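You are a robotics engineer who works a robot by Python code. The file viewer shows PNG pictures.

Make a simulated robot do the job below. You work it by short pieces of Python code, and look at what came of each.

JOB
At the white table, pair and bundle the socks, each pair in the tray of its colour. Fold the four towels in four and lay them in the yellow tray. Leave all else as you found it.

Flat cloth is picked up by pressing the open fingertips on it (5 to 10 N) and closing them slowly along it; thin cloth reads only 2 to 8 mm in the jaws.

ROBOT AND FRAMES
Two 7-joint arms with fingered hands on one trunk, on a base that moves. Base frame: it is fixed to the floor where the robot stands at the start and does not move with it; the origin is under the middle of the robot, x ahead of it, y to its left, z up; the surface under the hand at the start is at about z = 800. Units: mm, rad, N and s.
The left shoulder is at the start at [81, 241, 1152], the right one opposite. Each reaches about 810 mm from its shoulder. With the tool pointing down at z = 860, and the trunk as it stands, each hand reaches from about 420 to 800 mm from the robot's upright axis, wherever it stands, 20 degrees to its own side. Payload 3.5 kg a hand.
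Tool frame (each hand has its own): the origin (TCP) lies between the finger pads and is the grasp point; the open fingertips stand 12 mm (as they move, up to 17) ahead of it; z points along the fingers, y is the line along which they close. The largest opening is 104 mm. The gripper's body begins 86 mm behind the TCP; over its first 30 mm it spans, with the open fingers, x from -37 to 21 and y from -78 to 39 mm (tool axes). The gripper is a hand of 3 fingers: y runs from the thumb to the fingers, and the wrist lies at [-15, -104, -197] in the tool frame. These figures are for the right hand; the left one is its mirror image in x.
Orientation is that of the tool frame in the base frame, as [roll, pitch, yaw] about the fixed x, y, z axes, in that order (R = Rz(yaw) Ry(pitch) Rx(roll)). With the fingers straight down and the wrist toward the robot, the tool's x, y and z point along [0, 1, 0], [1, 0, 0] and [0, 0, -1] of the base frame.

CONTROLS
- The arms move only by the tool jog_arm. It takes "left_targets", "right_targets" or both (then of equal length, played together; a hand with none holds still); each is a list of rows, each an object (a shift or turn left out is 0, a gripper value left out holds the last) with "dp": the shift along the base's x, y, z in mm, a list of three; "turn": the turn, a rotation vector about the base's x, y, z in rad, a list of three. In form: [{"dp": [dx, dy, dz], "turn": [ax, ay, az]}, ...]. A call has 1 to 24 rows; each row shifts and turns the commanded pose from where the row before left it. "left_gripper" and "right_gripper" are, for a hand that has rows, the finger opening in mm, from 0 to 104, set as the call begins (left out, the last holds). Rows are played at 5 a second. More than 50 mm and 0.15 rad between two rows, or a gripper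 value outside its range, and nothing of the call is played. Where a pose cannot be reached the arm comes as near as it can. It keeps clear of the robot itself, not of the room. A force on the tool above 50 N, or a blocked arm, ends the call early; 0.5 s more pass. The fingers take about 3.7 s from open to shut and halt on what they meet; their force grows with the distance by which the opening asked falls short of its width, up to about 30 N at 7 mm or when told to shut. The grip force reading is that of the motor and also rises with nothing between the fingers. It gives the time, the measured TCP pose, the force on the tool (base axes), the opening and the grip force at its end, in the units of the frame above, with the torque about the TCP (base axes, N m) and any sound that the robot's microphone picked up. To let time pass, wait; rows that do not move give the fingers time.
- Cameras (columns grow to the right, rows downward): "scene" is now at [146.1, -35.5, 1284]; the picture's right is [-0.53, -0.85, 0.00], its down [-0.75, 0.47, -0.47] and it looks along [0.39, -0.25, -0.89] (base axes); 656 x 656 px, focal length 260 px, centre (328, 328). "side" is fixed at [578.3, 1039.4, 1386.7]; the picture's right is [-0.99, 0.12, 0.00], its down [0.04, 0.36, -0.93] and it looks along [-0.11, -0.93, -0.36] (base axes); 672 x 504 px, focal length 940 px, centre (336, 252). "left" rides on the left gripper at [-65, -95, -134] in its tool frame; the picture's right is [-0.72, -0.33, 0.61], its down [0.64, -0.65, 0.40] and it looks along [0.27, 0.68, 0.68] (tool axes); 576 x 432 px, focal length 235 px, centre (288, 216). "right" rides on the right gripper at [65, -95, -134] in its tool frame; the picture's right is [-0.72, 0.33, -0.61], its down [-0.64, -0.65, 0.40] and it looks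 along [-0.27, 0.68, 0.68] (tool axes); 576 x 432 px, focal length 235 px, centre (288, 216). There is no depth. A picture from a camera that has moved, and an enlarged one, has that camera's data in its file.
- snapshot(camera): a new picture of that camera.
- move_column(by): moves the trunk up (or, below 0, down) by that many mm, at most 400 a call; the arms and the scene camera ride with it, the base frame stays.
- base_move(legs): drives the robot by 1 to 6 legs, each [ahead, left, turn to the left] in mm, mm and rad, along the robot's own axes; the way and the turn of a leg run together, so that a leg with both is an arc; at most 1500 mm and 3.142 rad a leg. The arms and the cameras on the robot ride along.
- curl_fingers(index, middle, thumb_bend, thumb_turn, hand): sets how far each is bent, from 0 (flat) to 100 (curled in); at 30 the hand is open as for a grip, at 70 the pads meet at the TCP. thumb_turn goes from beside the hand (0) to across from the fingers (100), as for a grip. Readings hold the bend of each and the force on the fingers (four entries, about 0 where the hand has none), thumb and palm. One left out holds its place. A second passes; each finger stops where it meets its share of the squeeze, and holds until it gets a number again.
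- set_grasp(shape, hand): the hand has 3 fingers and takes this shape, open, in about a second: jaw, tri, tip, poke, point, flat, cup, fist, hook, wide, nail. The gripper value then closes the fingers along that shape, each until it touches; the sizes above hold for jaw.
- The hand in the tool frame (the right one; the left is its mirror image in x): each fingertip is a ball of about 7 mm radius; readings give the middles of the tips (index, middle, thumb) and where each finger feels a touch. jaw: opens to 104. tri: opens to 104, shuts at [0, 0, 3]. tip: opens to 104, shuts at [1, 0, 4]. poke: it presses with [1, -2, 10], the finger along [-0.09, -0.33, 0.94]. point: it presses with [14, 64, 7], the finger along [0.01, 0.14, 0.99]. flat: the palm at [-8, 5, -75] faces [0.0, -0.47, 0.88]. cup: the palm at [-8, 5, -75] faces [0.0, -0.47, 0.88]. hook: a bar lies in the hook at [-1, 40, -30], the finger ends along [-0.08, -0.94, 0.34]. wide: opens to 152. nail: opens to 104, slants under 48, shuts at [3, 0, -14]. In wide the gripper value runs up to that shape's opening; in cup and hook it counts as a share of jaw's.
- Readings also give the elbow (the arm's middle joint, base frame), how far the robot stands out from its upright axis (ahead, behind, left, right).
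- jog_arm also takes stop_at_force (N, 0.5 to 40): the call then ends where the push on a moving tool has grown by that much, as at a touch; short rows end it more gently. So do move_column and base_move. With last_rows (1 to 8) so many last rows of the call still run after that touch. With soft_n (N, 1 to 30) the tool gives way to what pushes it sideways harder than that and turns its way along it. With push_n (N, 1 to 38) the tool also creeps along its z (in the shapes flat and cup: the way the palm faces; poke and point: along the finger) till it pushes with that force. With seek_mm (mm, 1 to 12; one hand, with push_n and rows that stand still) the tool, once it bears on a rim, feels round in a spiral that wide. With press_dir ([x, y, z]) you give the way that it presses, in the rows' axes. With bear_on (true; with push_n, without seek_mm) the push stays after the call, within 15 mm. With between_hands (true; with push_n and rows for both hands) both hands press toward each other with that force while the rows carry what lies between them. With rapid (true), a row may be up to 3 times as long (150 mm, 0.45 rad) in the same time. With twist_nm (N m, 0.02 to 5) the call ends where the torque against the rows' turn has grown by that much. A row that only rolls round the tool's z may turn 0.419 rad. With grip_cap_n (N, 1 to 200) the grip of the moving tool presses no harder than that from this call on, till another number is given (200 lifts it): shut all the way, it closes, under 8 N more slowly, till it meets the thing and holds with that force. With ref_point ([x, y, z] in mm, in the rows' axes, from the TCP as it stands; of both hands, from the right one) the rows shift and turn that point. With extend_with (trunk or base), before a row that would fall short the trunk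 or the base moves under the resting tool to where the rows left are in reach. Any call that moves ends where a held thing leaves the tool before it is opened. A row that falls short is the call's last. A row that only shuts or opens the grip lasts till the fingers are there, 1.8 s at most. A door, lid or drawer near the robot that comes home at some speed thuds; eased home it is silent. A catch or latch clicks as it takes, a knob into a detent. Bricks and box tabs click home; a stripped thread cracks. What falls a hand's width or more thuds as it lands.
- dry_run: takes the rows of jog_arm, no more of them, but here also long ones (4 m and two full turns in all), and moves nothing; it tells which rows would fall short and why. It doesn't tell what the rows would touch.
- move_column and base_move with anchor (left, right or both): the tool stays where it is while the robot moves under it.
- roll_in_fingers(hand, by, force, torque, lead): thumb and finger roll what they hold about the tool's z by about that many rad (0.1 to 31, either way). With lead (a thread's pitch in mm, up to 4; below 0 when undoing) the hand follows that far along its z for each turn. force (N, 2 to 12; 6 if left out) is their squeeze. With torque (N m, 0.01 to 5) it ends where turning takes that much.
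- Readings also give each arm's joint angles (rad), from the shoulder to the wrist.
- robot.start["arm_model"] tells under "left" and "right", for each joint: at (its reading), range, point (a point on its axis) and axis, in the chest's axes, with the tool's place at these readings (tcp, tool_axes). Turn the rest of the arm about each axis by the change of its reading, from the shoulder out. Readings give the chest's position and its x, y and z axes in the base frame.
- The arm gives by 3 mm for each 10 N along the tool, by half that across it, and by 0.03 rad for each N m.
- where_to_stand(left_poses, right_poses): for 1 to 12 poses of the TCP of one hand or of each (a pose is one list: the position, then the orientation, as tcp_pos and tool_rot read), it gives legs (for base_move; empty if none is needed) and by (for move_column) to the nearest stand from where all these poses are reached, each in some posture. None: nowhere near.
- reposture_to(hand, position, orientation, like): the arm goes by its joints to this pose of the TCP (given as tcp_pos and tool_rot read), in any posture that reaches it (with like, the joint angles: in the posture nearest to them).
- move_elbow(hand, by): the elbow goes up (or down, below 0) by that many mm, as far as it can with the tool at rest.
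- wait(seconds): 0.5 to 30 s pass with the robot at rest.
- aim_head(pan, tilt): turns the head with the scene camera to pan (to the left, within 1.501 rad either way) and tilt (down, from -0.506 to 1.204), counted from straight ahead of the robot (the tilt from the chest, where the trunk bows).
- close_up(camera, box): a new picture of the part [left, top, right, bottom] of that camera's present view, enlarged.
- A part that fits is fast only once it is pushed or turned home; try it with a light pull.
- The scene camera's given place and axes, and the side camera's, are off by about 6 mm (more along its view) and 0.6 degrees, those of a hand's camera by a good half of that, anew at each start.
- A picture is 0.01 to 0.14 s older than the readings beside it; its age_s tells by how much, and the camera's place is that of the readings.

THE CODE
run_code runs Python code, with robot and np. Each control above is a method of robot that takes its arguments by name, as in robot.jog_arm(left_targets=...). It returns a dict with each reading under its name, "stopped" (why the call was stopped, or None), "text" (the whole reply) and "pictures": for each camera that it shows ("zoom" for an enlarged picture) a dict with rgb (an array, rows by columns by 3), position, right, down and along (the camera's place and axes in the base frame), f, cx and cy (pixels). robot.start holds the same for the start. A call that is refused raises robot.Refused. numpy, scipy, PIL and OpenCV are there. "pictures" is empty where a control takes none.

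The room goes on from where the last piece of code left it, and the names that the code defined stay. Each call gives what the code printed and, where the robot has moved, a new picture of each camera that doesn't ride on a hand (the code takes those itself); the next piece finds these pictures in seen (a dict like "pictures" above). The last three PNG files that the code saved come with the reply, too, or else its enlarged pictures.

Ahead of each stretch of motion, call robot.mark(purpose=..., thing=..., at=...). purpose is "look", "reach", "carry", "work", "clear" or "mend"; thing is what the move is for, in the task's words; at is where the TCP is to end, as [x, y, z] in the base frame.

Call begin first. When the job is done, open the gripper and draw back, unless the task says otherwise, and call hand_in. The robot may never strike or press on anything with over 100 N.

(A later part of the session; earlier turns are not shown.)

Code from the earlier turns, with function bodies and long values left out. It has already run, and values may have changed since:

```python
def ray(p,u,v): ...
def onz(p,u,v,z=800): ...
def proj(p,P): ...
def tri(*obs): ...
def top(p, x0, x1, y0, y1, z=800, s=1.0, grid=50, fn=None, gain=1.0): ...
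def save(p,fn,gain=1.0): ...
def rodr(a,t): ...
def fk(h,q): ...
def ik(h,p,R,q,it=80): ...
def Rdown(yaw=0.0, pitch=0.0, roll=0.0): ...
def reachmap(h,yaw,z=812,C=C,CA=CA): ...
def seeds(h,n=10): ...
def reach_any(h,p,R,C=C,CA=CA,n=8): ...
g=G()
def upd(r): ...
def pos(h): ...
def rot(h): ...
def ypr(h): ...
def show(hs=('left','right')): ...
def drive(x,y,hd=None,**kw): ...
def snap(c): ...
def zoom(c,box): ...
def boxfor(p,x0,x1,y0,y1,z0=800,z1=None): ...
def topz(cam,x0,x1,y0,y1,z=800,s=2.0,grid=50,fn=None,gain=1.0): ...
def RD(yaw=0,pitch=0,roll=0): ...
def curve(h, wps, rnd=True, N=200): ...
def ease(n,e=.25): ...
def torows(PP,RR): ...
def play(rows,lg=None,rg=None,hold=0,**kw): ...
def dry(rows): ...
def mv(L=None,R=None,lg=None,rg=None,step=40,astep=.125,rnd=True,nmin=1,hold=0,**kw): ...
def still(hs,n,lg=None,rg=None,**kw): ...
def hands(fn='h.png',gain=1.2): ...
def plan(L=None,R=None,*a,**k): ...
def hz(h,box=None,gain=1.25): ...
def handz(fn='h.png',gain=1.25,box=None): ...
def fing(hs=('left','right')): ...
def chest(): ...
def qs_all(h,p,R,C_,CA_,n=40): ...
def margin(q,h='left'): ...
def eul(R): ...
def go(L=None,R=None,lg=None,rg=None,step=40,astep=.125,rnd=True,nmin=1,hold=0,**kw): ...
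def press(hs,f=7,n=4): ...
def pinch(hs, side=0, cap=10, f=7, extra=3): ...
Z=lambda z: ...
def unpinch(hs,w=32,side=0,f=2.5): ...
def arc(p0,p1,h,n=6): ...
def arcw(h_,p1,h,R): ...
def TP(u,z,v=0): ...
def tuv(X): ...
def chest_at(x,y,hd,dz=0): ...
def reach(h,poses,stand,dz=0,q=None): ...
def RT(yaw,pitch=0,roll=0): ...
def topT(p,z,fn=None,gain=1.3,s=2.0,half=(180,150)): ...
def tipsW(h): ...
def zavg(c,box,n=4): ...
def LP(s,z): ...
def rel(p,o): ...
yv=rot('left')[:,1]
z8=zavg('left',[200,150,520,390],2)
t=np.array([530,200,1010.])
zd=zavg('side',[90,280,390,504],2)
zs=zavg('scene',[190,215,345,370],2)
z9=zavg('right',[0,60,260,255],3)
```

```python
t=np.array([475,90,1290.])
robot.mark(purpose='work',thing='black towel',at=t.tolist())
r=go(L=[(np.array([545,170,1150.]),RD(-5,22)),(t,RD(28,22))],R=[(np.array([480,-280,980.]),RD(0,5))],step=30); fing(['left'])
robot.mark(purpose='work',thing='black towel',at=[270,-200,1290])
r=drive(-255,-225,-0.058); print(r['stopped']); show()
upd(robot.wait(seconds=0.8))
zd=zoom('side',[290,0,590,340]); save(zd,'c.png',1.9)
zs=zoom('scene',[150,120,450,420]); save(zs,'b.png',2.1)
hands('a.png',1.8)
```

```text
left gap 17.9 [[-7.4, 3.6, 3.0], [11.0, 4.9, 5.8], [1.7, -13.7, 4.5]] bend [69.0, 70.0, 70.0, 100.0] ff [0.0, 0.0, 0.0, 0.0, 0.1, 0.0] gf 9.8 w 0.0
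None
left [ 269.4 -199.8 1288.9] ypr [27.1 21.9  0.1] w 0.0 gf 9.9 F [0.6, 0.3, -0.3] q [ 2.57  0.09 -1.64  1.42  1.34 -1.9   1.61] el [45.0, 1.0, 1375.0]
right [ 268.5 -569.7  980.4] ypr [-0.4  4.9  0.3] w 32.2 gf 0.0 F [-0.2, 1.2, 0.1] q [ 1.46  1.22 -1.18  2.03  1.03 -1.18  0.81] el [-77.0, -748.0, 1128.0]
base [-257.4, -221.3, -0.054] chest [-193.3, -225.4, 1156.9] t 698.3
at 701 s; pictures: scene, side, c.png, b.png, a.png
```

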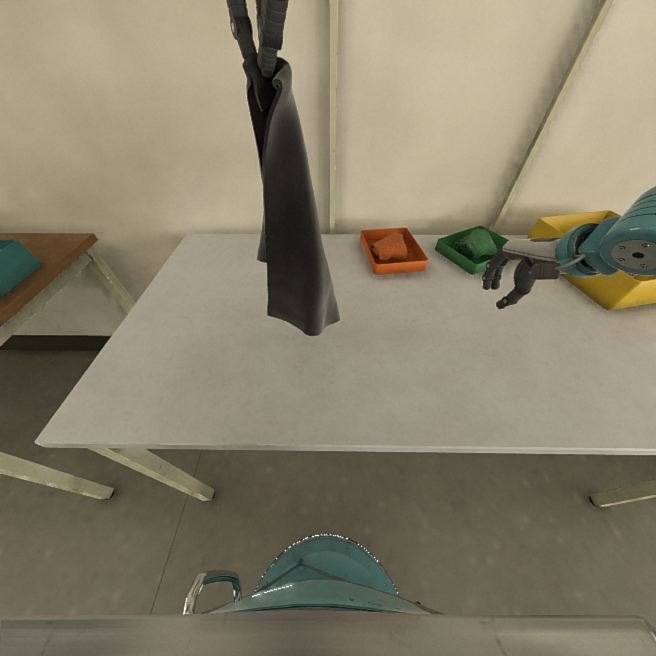

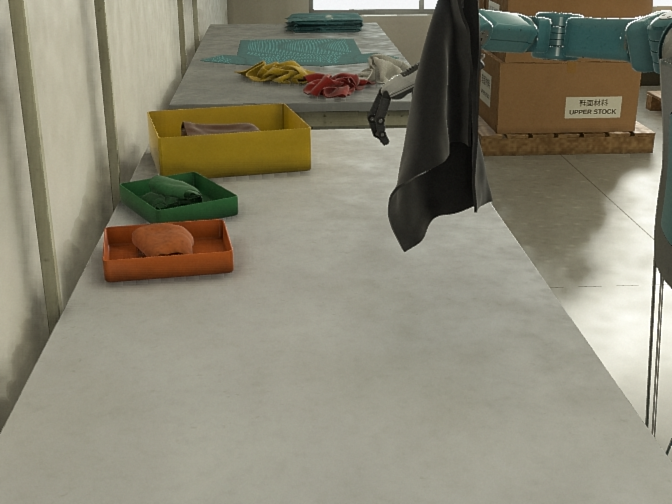

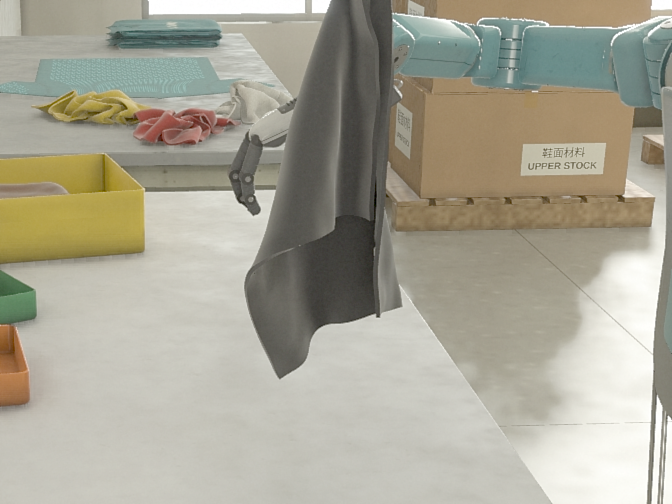

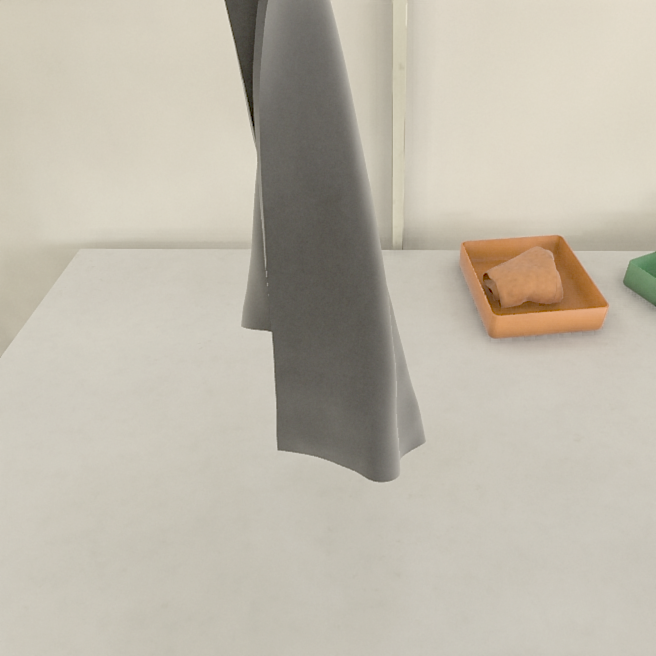

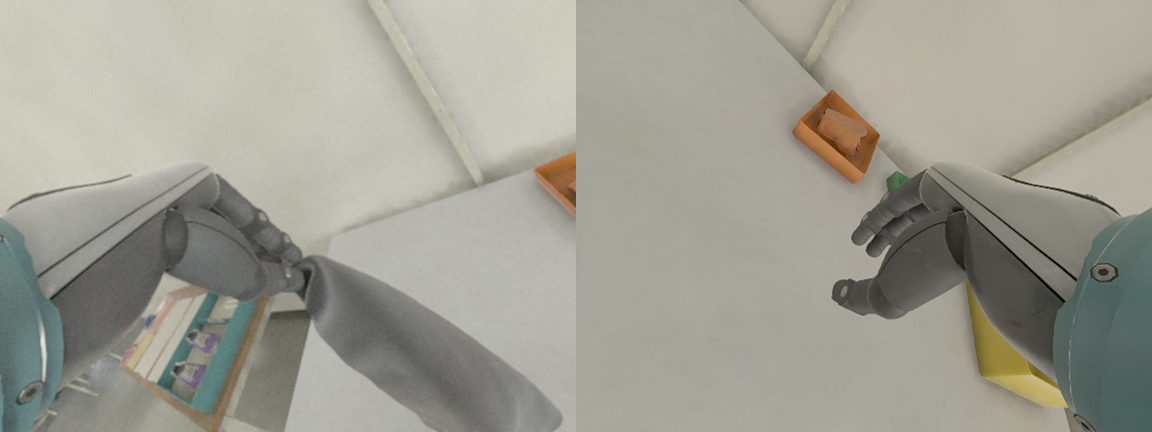

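```python
P=pos('left')
for nm,a,b in [('P2',(278,450),(378,316)),('nearfold',(385,482),(401,306)),('D',(425,441),(280,378)),('farfold',(243,326),(246,280))]:
    X,e=tri((zs,*a),(zd,*b)); print(nm,X.round(),(X-P).round(),e,np.linalg.norm(X-P).round())
st=g.r['robot x, y, heading']
for yaw in (50,60,70):
    print(yaw,reach('left',[(np.array([250,-215,1240.]),RD(yaw,0)),(np.array([250,-215,1200.]),RD(yaw,0)),(np.array([300,-50,1050.]),RD(yaw+10,0)),(np.array([340,100,900.]),RD(yaw+15,5))],st))
for yaw in (-20,-35,-50):
    print(yaw,reach('right',[(np.array([220,-230,880.]),RD(yaw/2,0)),(np.array([220,-200,815.]),RD(yaw,0))],st))
```

```text
P2 [ 238. -163.  964.] [ -30.   38. -326.] [11.2, 11.2] 329.0
nearfold [ 200. -245.  951.] [ -68.  -44. -338.] [2.4, 2.4] 348.0
D [ 315. -291.  866.] [  47.  -90. -424.] [2.3, 2.3] 436.0
farfold [ 366. -129. 1006.] [  97.   72. -284.] [19.7, 19.7] 309.0
50 ['ok(q4 1.07 m 0.02)', 'ok(q4 1.22 m 0.08)', 'ok(q4 1.67 m 0.31)', 'ok(q4 1.62 m 0.24)']
60 ['ok(q4 0.93 m 0.02)', 'ok(q4 1.10 m 0.10)', 'ok(q4 1.58 m 0.30)', 'ok(q4 1.52 m 0.03)']
70 ['ok(q4 0.76 m 0.02)', 'ok(q4 0.96 m 0.13)', 'ok(q4 1.48 m 0.02)', 'ok(q4 1.40 m 0.05)']
-20 ['ok(q4 1.86 m 0.20)', 'ok(q4 1.62 m 0.21)']
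-35 ['ok(q4 1.81 m 0.11)', 'ok(q4 1.49 m 0.08)']
-50 ['ok(q4 1.76 m 0.05)', 'ok(q4 1.33 m 0.03)']
at 701 s; pictures: none, as the robot has not moved
```

```python
W=[(np.array([225,-275,1250.]),RD(42,8)),(np.array([228,-285,1218.]),RD(46,3)),(np.array([265,-250,1180.]),RD(50,2)),(np.array([350,-165,1090.]),RD(55,4)),(np.array([450,-65,965.]),RD(55,8))]
robot.mark(purpose='work',thing='black towel',at=W[-1][0].tolist())
r=go(L=W,step=24); print(r['stopped']); show(['left']); fing(['left'])
q=topz('scene',100,520,-420,20,z=812,s=1.8,fn='a.png',gain=2.1); save(q,'b.png',2.1); g.q=q
zd=zoom('side',[280,200,560,410]); save(zd,'c.png',1.9)
```

```text
None
left [449.7 -65.  964.5] ypr [54.8  8.1  0.1] w 0.0 gf 9.7 F [0.0, -0.1, 0.7] q [ 1.92  0.09 -2.06  0.85  1.25 -1.49  1.8 ] el [139.0, -2.0, 1194.0]
base [-257.7, -221.7, -0.054] chest [-194.0, -226.4, 1156.2] t 708.5
left gap 16.5 [[-7.3, 2.3, 3.8], [11.0, 4.9, 5.8], [3.3, -12.9, 4.3]] bend [70.0, 70.0, 70.0, 100.0] ff [0.0, 0.0, 0.0, 0.1, 0.0, 0.0] gf 9.7 w 0.0
at 709 s; pictures: scene, side, a.png, b.png, c.png
```

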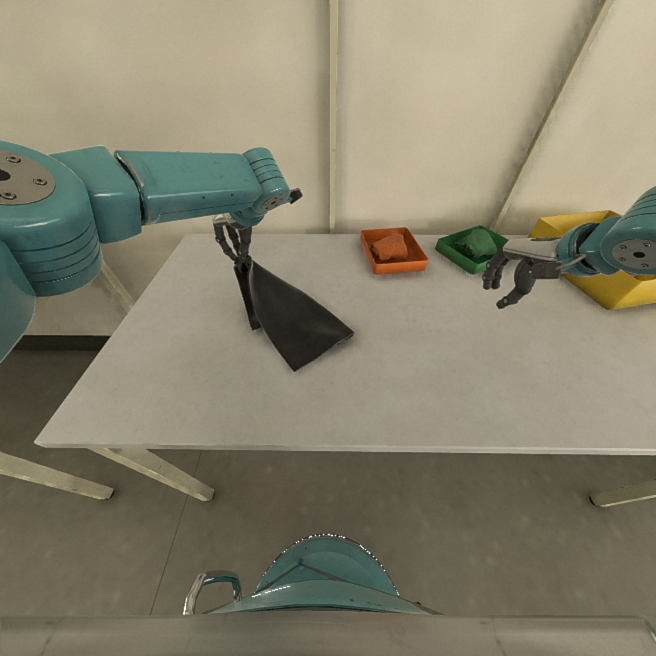

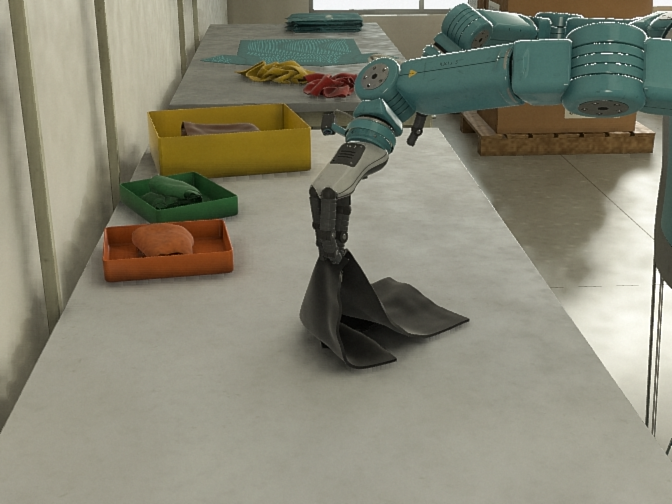

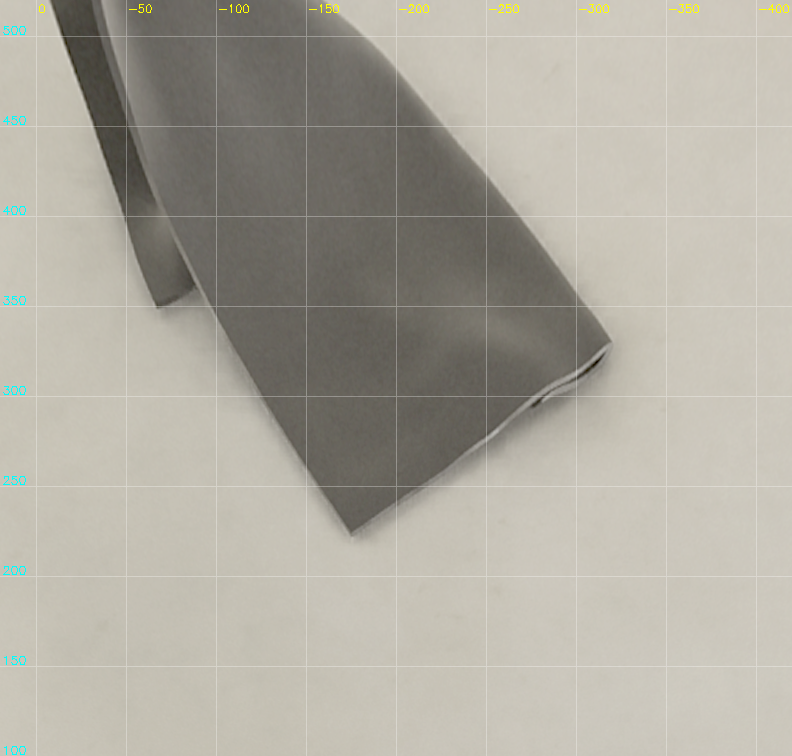

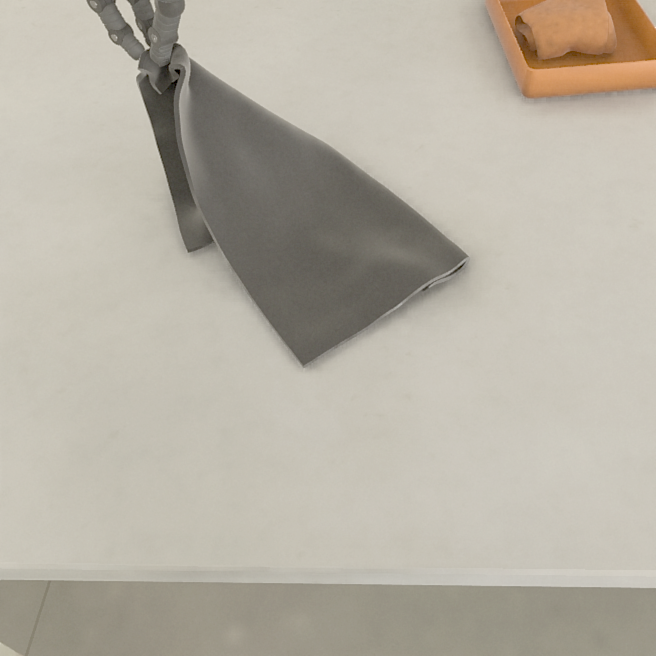

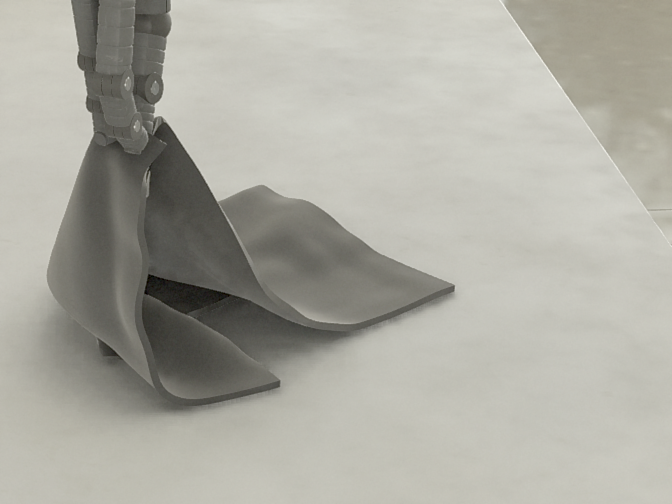

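```python
G=np.array([267,-190,0.])
robot.mark(purpose='reach',thing='black towel',at=(G+[0,0,813]).tolist())
r=go(R=[(np.array([255,-280,900.]),RD(-18,0)),(G+[0,0,848],RD(-38))],L=[(np.array([442,-62,962.]),RD(15,8))],rg=32,step=30)
show(); print(np.round(tipsW('right')))
zr=zavg('right',[106,180,386,390],2); save(zr,'a.png',2.0); top(zr,200,330,-250,-120,z=804,s=4.5,gain=2.0,grid=20,fn='b.png')
```

```text
left [441.5 -61.6 962.2] ypr [15.2  7.7 -0.2] w 0.0 gf 9.6 F [0.4, 0.0, 0.5] q [ 2.04  0.45 -2.1   1.39  1.09 -1.03  1.5 ] el [119.0, 105.0, 1223.0]
right [ 266.6 -189.6  847.7] ypr [-37.9  -0.   -0.1] w 32.2 gf 0.0 F [-0.3, 0.6, 0.3] q [ 1.41 -0.17 -1.54  1.26  0.65 -1.83  1.96] el [93.0, -405.0, 1060.0]
base [-257.7, -221.7, -0.054] chest [-194.2, -226.1, 1157.0] t 712.8
[[ 289. -199.  844.]
 [ 279. -212.  844.]
 [ 248. -174.  845.]]
at 713 s; pictures: scene, side, a.png, b.png
```

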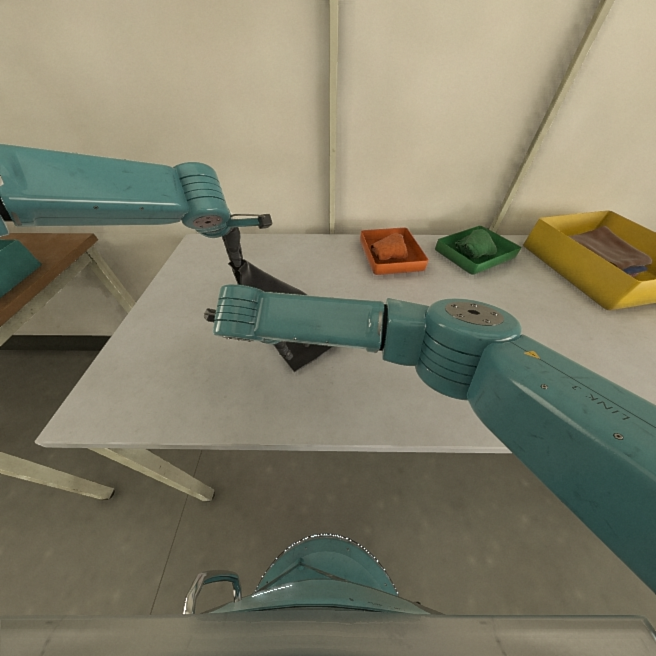

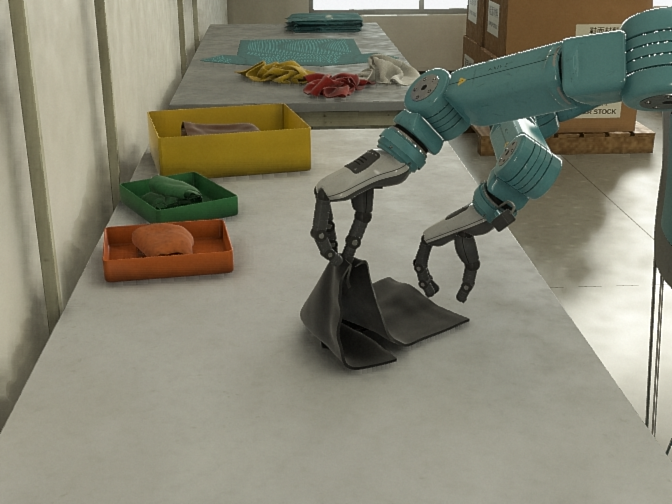

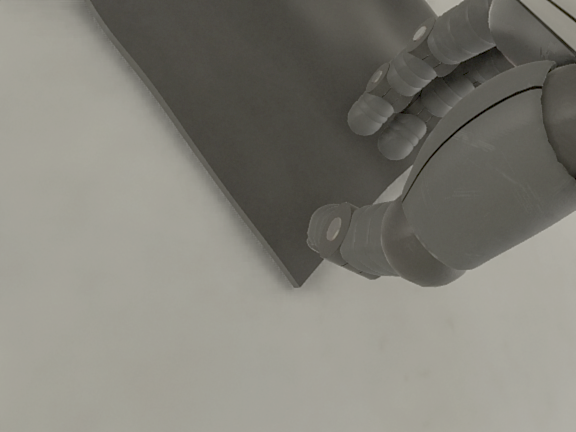

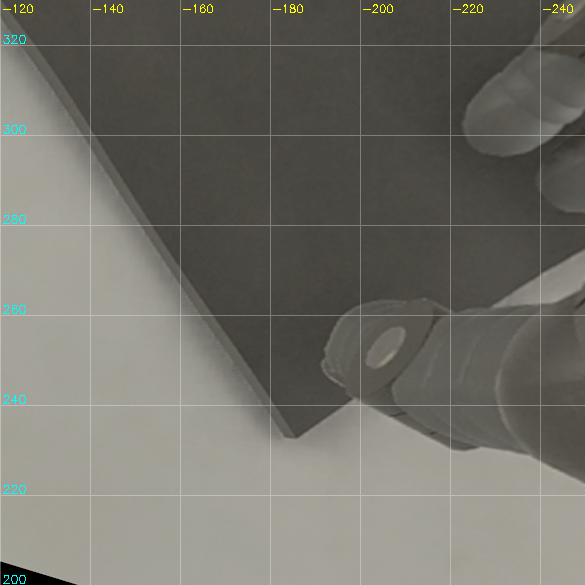

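```python
r=go(R=[(np.array([271,-197,816.]),RD(-39))],step=14)
press(['right'],7); pinch(['right'],side=1,cap=10,f=7); fing(['right']); show(['right'])
robot.mark(purpose='work',thing='black towel',at=[255,-85,1095])
WL=[(np.array([390,-60,1020.]),RD(8,8)),(np.array([255,-80,1095.]),RD(-3,8))]
WR=[(np.array([278,-225,880.]),RD(-30,2)),(np.array([262,-330,1010.]),RD(-12,6)),(np.array([238,-392,1095.]),RD(-3,8))]
r=go(L=WL,R=WR,step=26); print(r['stopped']); fing(); show()
upd(robot.wait(seconds=0.5))
zs=zoom('scene',[170,150,500,480]); save(zs,'a.png',2.0)
zd=zoom('side',[330,40,650,380]); save(zd,'b.png',1.8); hands('c.png',1.8)
```

```text
right gap 14.2 [[4.9, 2.7, 4.4], [-12.2, 3.7, 4.7], [-0.9, -11.0, 4.0]] bend [70.0, 71.0, 70.0, 100.0] ff [0.0, 0.0, 0.1, 0.1, 0.0, 0.1] gf 9.7 w 0.0
right [ 282.1 -205.2  815.1] ypr [-38.9   0.    0. ] w 0.0 gf 9.7 F [-0.4, 1.7, 6.6] q [ 1.36 -0.15 -1.56  1.18  0.6  -1.74  1.94] el [89.0, -410.0, 1045.0]
base [-257.7, -221.7, -0.054] chest [-194.7, -226.2, 1157.1] t 717.5
None
left gap 16.4 [[-6.7, 3.4, 3.3], [11.0, 3.2, 4.5], [0.8, -13.1, 4.5]] bend [69.0, 71.0, 70.0, 100.0] ff [0.0, 0.1, 0.0, 0.0, 0.0, 0.0] gf 10.1 w 0.0
right gap 12.1 [[5.5, 3.5, 4.2], [-10.7, 2.4, 3.9], [1.6, -9.2, 3.4]] bend [70.0, 71.0, 69.0, 100.0] ff [0.1, 0.1, 0.0, 0.1, 0.0, 0.0] gf 9.7 w 0.0
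left [ 255.4  -80.  1094.4] ypr [-2.8  7.8  0. ] w 0.0 gf 10.1 F [0.2, 0.0, -0.1] q [ 2.49  0.8  -1.98  2.18  1.29 -1.24  1.43] el [25.0, 201.0, 1300.0]
right [ 238.3 -393.1 1092.1] ypr [-3.2  7.6  0.2] w 0.0 gf 9.7 F [-0.5, 1.5, -0.5] q [ 1.85  0.73 -1.24  2.15  1.08 -1.71  1.31] el [43.0, -660.0, 1188.0]
base [-257.7, -221.7, -0.054] chest [-194.0, -226.2, 1156.4] t 721.5
at 724 s; pictures: scene, side, a.png, b.png, c.png
```

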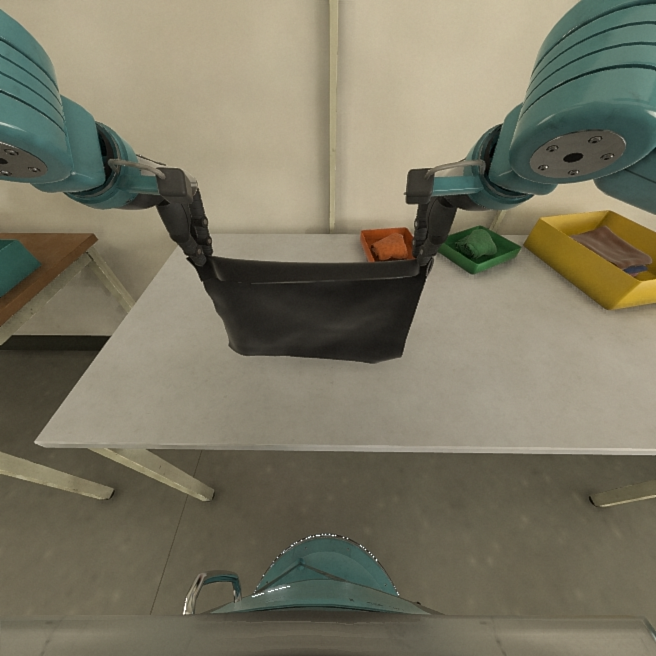

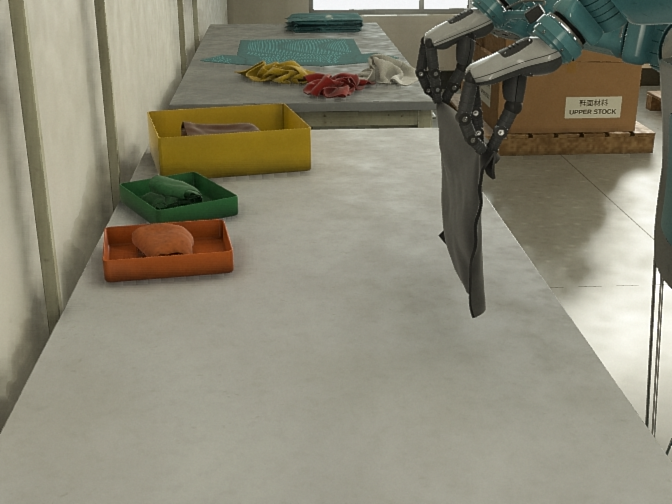

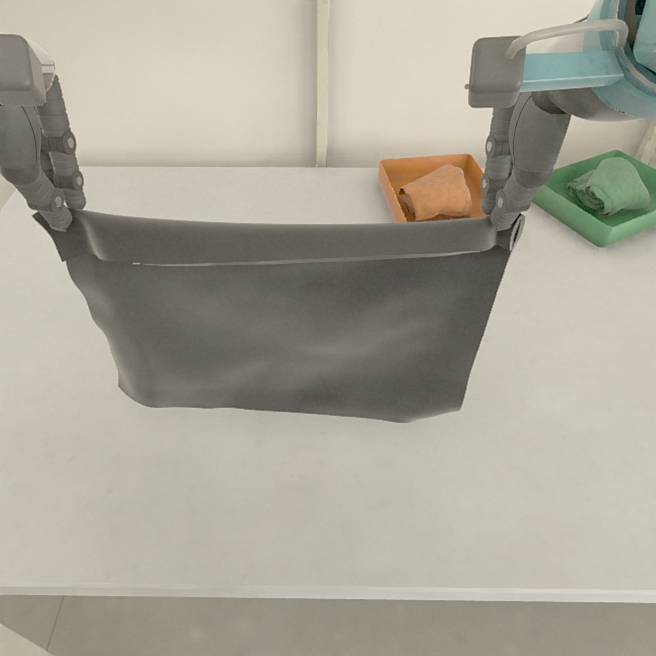

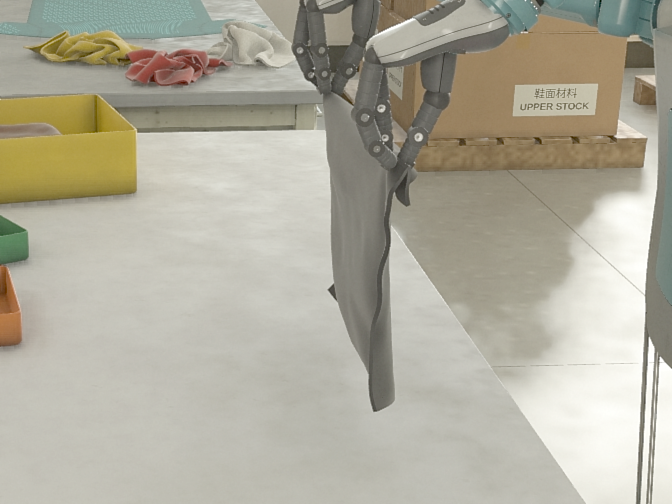

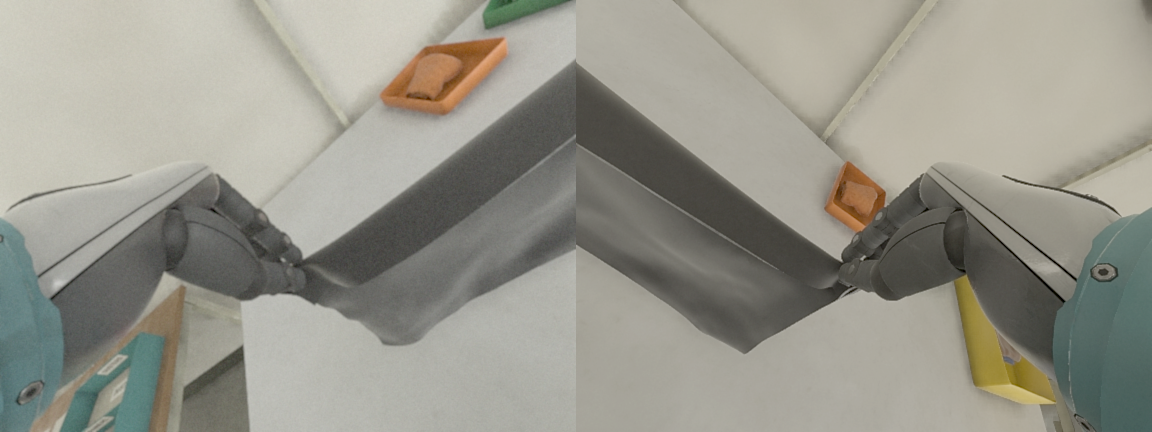

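```python
for nm,o in [('L',((zs,119,386),(zd,376,410))),('R',((zs,461,409),(zd,329,290))),('R2',((zs,461,409),(g.hr,746-576,352)))]:
    X,e=tri(*o); print(nm,X.round(),e)
print(onz(zs,119,386,880),onz(zs,461,409,880))
```

```text
L [266. -45. 869.] [1.9, 1.9]
R [ 226. -406.  851.] [0.4, 0.4]
R2 [ 215. -404.  867.] [3.8, 3.8]
[254.46951069 -49.04086725 880.        ] [ 206.64277725 -394.79309237  880.        ]
at 724 s; pictures: none, as the robot has not moved
```

```python
def both(x,z,pitch=None,yl=-90,w=310):
    c=np.array([x,yl-w/2,z]); a=np.array([0.054,0.9985,0])*w/2
    R=None if pitch is None else RD(-3,pitch)
    return (c+a,R),(c-a,R)
P=[both(380,1075,14),both(480,1052,18),both(462,1028),both(410,1016),both(352,978,16)]
robot.mark(purpose='work',thing='black towel',at=P[-1][0][0].tolist())
r=go(L=[p[0] for p in P],R=[p[1] for p in P],step=24); print(r['stopped']); fing()
zd=zoom('side',[230,140,550,400]); save(zd,'b.png',1.8); hands('c.png',1.8)
```

```text
None
left gap 16.4 [[-6.7, 3.4, 3.3], [11.0, 3.2, 4.5], [0.8, -13.1, 4.5]] bend [69.0, 71.0, 70.0, 100.0] ff [0.0, 0.1, 0.0, 0.0, 0.1, 0.1] gf 9.9 w 0.0
right gap 12.1 [[5.5, 3.5, 4.2], [-10.7, 2.4, 3.9], [1.6, -9.2, 3.4]] bend [70.0, 71.0, 69.0, 100.0] ff [0.0, 0.0, 0.0, 0.0, 0.1, 0.0] gf 10.1 w 0.0
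at 729 s; pictures: scene, side, b.png, c.png
```

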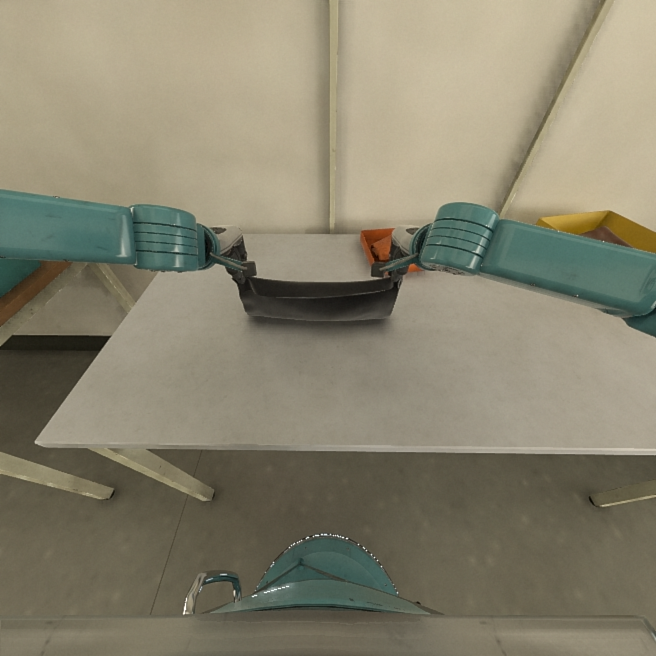

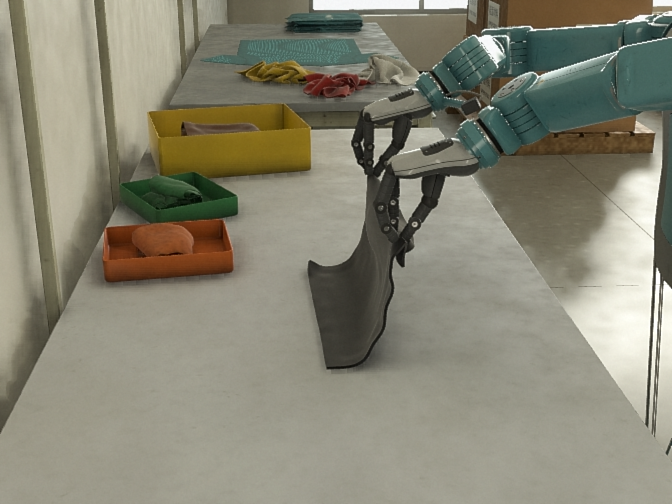

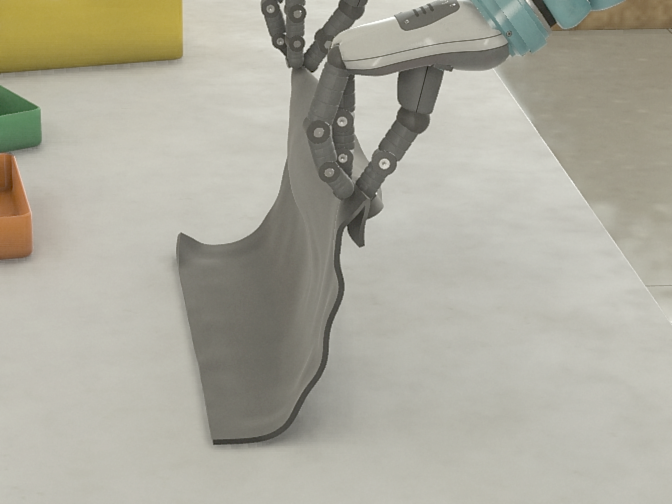

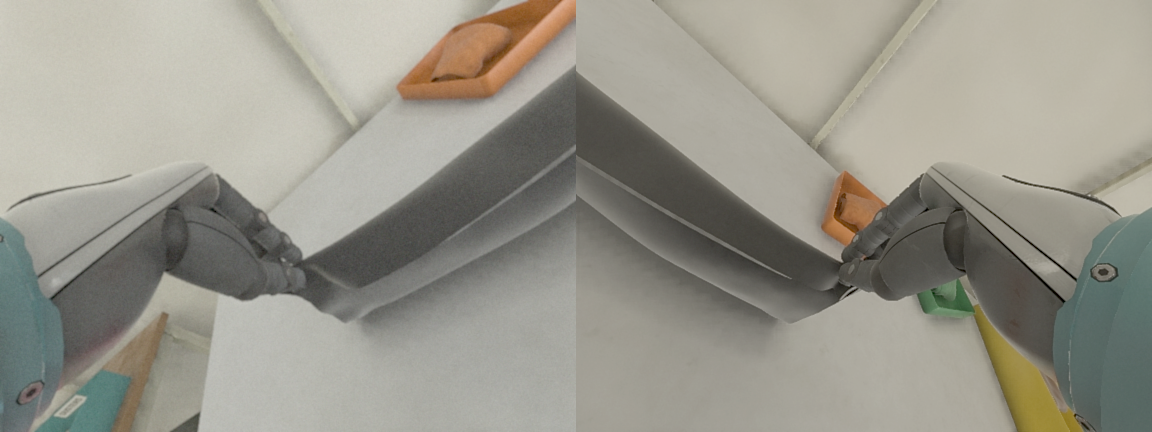

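```python
P=[both(280,918,2),both(218,866,-18),both(196,845,-28),both(203,826,-28)]
robot.mark(purpose='work',thing='black towel',at=P[-1][0][0].tolist())
r=go(L=[p[0] for p in P],R=[p[1] for p in P],step=20,astep=.11); print(r['stopped']); show()
zd=zoom('side',[330,200,630,425]); save(zd,'b.png',1.8); hands('c.png',1.8)
```

```text
None
left [211.9 -90.1 826. ] ypr [ -3.  -27.8  -0.1] w 0.0 gf 10.2 F [0.0, 0.1, 1.1] q [ 1.92  0.6  -2.16  1.84  1.41 -1.01  1.29] el [108.0, 148.0, 1184.0]
right [ 194.8 -399.7  826.2] ypr [ -3.3 -28.1  -0.1] w 0.0 gf 9.8 F [-0.5, 1.0, 1.3] q [ 1.39  0.68 -1.47  1.83  1.14 -1.47  1.15] el [41.0, -647.0, 1070.0]
base [-257.7, -221.7, -0.054] chest [-194.3, -226.3, 1156.8] t 732.1
at 732 s; pictures: scene, side, b.png, c.png
```

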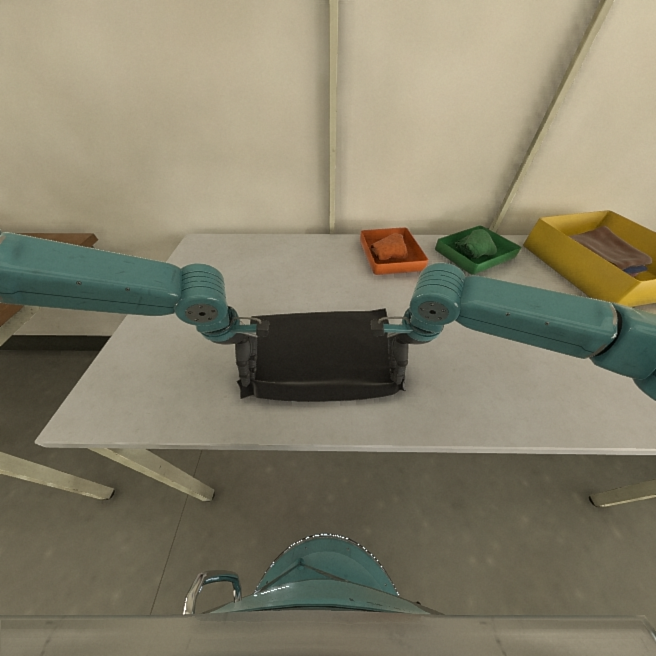

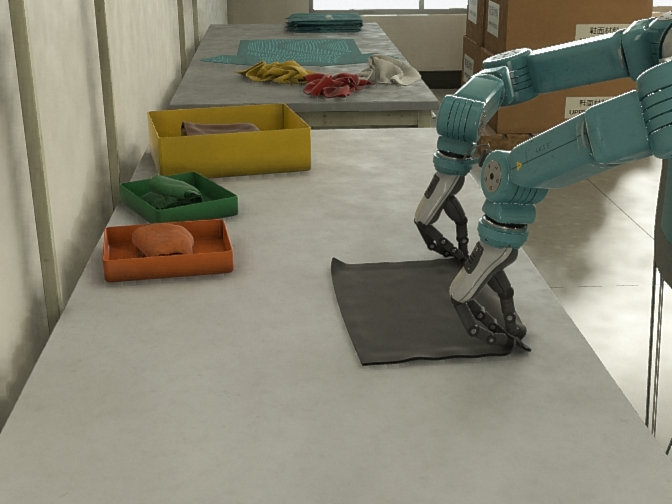

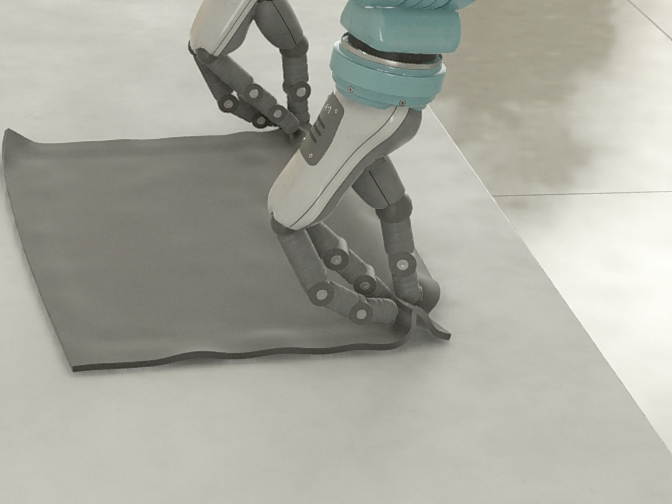

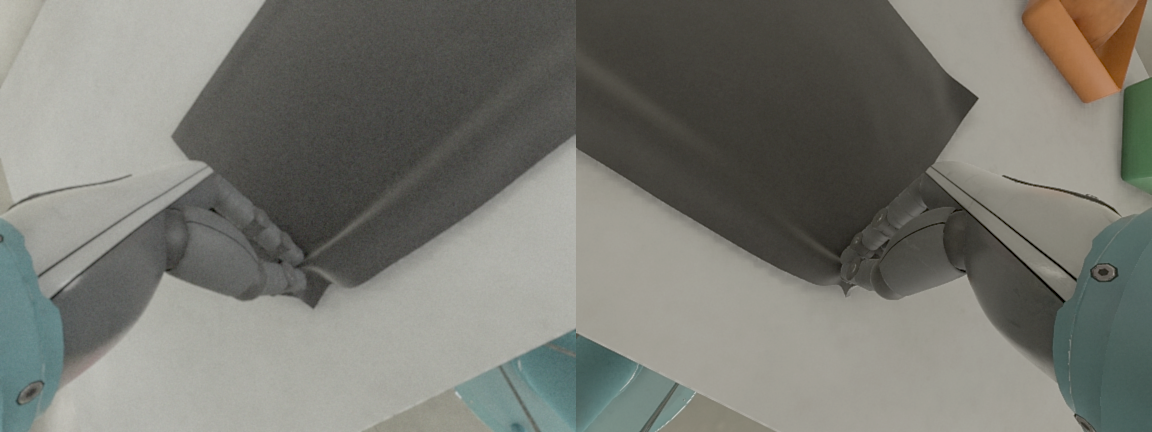

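```python
robot.mark(purpose='clear',thing='black towel',at=[380,-80,885])
yv=rot('left')[:,1]
r=play({h:[{'dp':(-yv*2.2).tolist()}]*6 for h in ('left','right')},lg=34,rg=34)
P=[both(205,870,-20,-85,320),both(300,895,-8,-80,335),both(385,885,0,-80,335)]
robot.mark(purpose='reach',thing='black towel',at=P[-1][0][0].tolist())
r=go(L=[p[0] for p in P],R=[p[1] for p in P],step=28); print(r['stopped'])
q=topz('scene',100,480,-460,0,z=803,s=1.8,fn='a.png',gain=2.0)
zd=zoom('side',[310,200,610,425]); save(zd,'b.png',1.8); hands('c.png',1.8)
```

```text
None
at 736 s; pictures: scene, side, a.png, b.png, c.png
```

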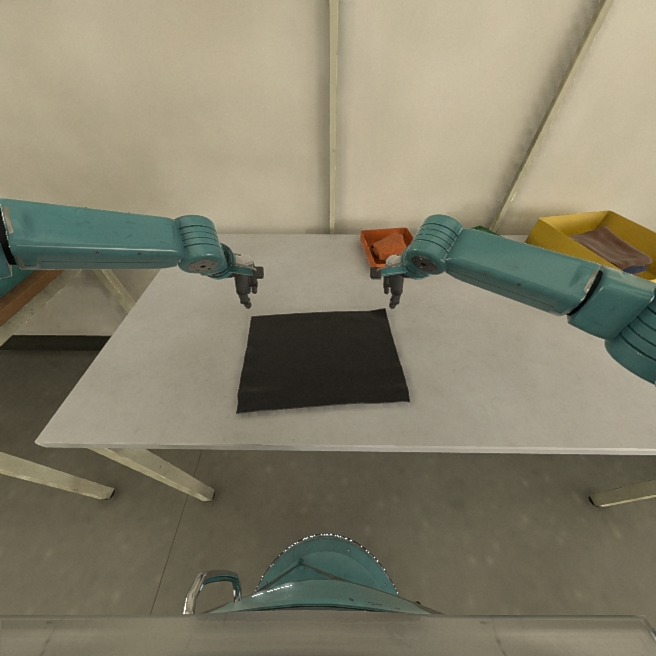

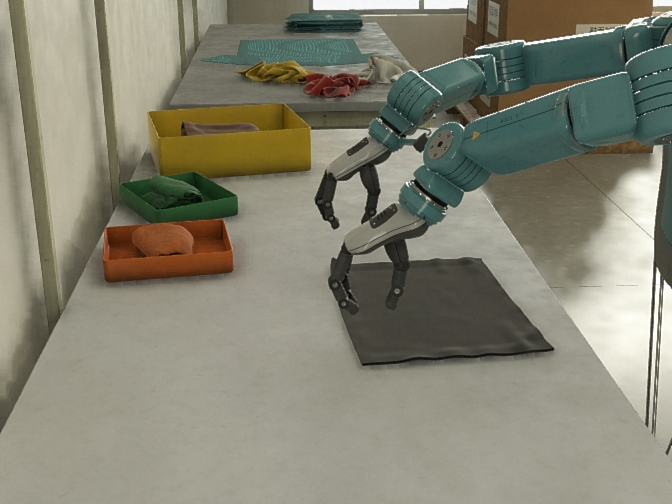

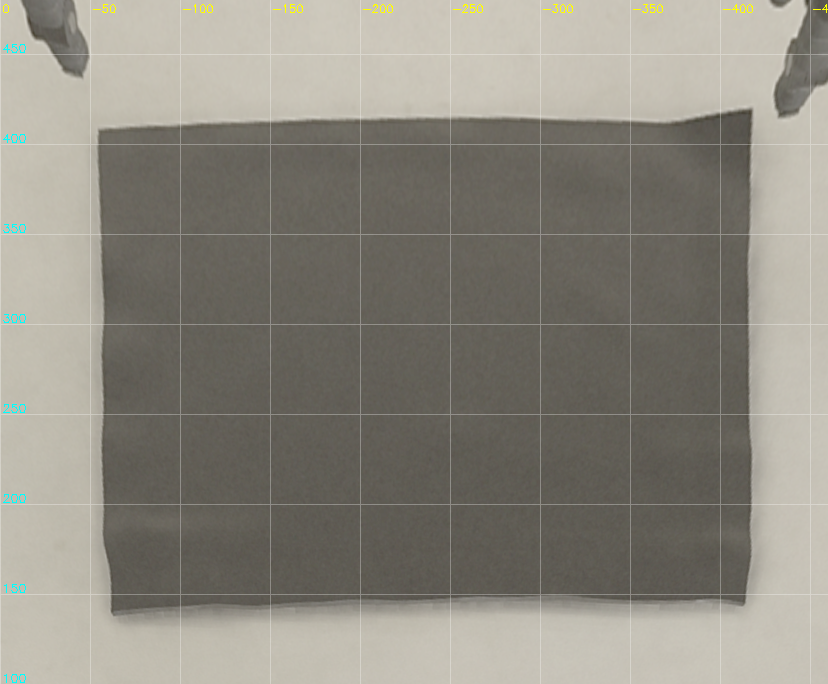

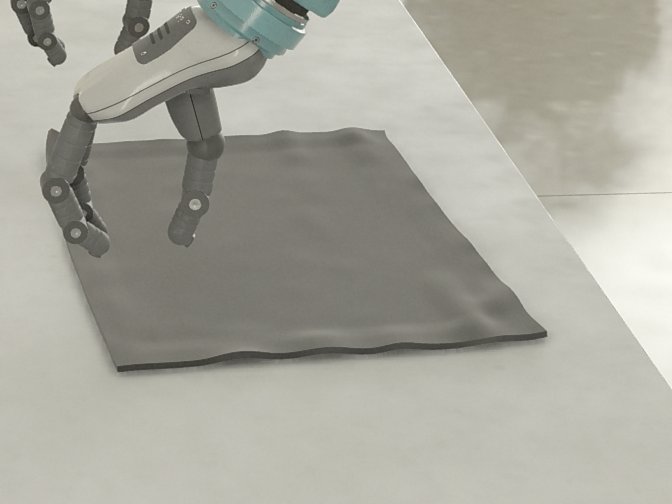

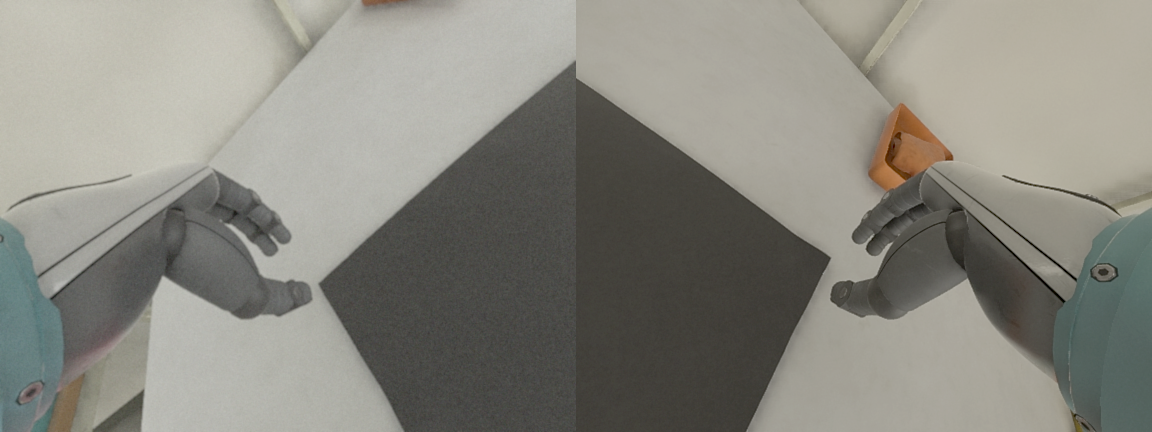

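```python
cl=onz(g.hl,320,284,804); cr=onz(g.hr,831-576,258,812); er=onz(g.hr,790-576,230,804); print(cl,cr,er)
GL=np.array([cl[0]-29,cl[1]-22,0]); GR=np.array([er[0]-30,cr[1]+23,0]); print(GL,GR)
robot.mark(purpose='reach',thing='black towel',at=(GL+[0,0,813]).tolist())
r=go(L=[(GL+[0,0,845],RD(0.5)),(GL+[0,0,818],None)],R=[(GR+[0,0,845],RD(0.5)),(GR+[0,0,818],None)],step=18)
press(['left','right'],7); handz('a.png',1.8)
pinch(['left','right'],side=-1,cap=9,f=7); fing(); show()
```

```text
[409.79211438 -59.32587303 804.        ] [ 409.87899937 -422.53509841  812.        ] [ 413.38716384 -372.02736141  804.        ]
[380.79211438 -81.32587303   0.        ] [ 383.38716384 -399.53509841    0.        ]
left gap 12.8 [[-7.8, 5.5, 4.9], [11.8, 3.4, 3.6], [0.1, -8.3, 3.4]] bend [67.0, 71.0, 70.0, 100.0] ff [0.1, 0.0, 0.1, 0.1, 0.1, 0.0] gf 9.3 w 0.0
right gap 17.2 [[6.9, 6.0, 4.9], [-11.0, 6.8, 4.7], [0.0, -10.8, 4.7]] bend [68.0, 70.0, 70.0, 100.0] ff [0.0, 0.1, 0.1, 0.0, 0.1, 0.0] gf 8.9 w 0.0
left [366.9 -81.2 814.5] ypr [ 0.3  0.2 -0.1] w 0.0 gf 9.3 F [1.5, 0.1, 6.8] q [ 1.79  0.52 -2.14  1.56  0.85 -0.84  1.54] el [119.0, 128.0, 1153.0]
right [ 369.3 -398.7  815.6] ypr [0.5 0.3 0.2] w 0.0 gf 8.9 F [1.0, -0.3, 6.7] q [ 1.37  0.52 -1.46  1.42  0.71 -1.04  1.03] el [63.0, -605.0, 1055.0]
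base [-257.7, -221.7, -0.054] chest [-195.2, -226.3, 1157.3] t 741.1
at 741 s; pictures: scene, side, a.png
```

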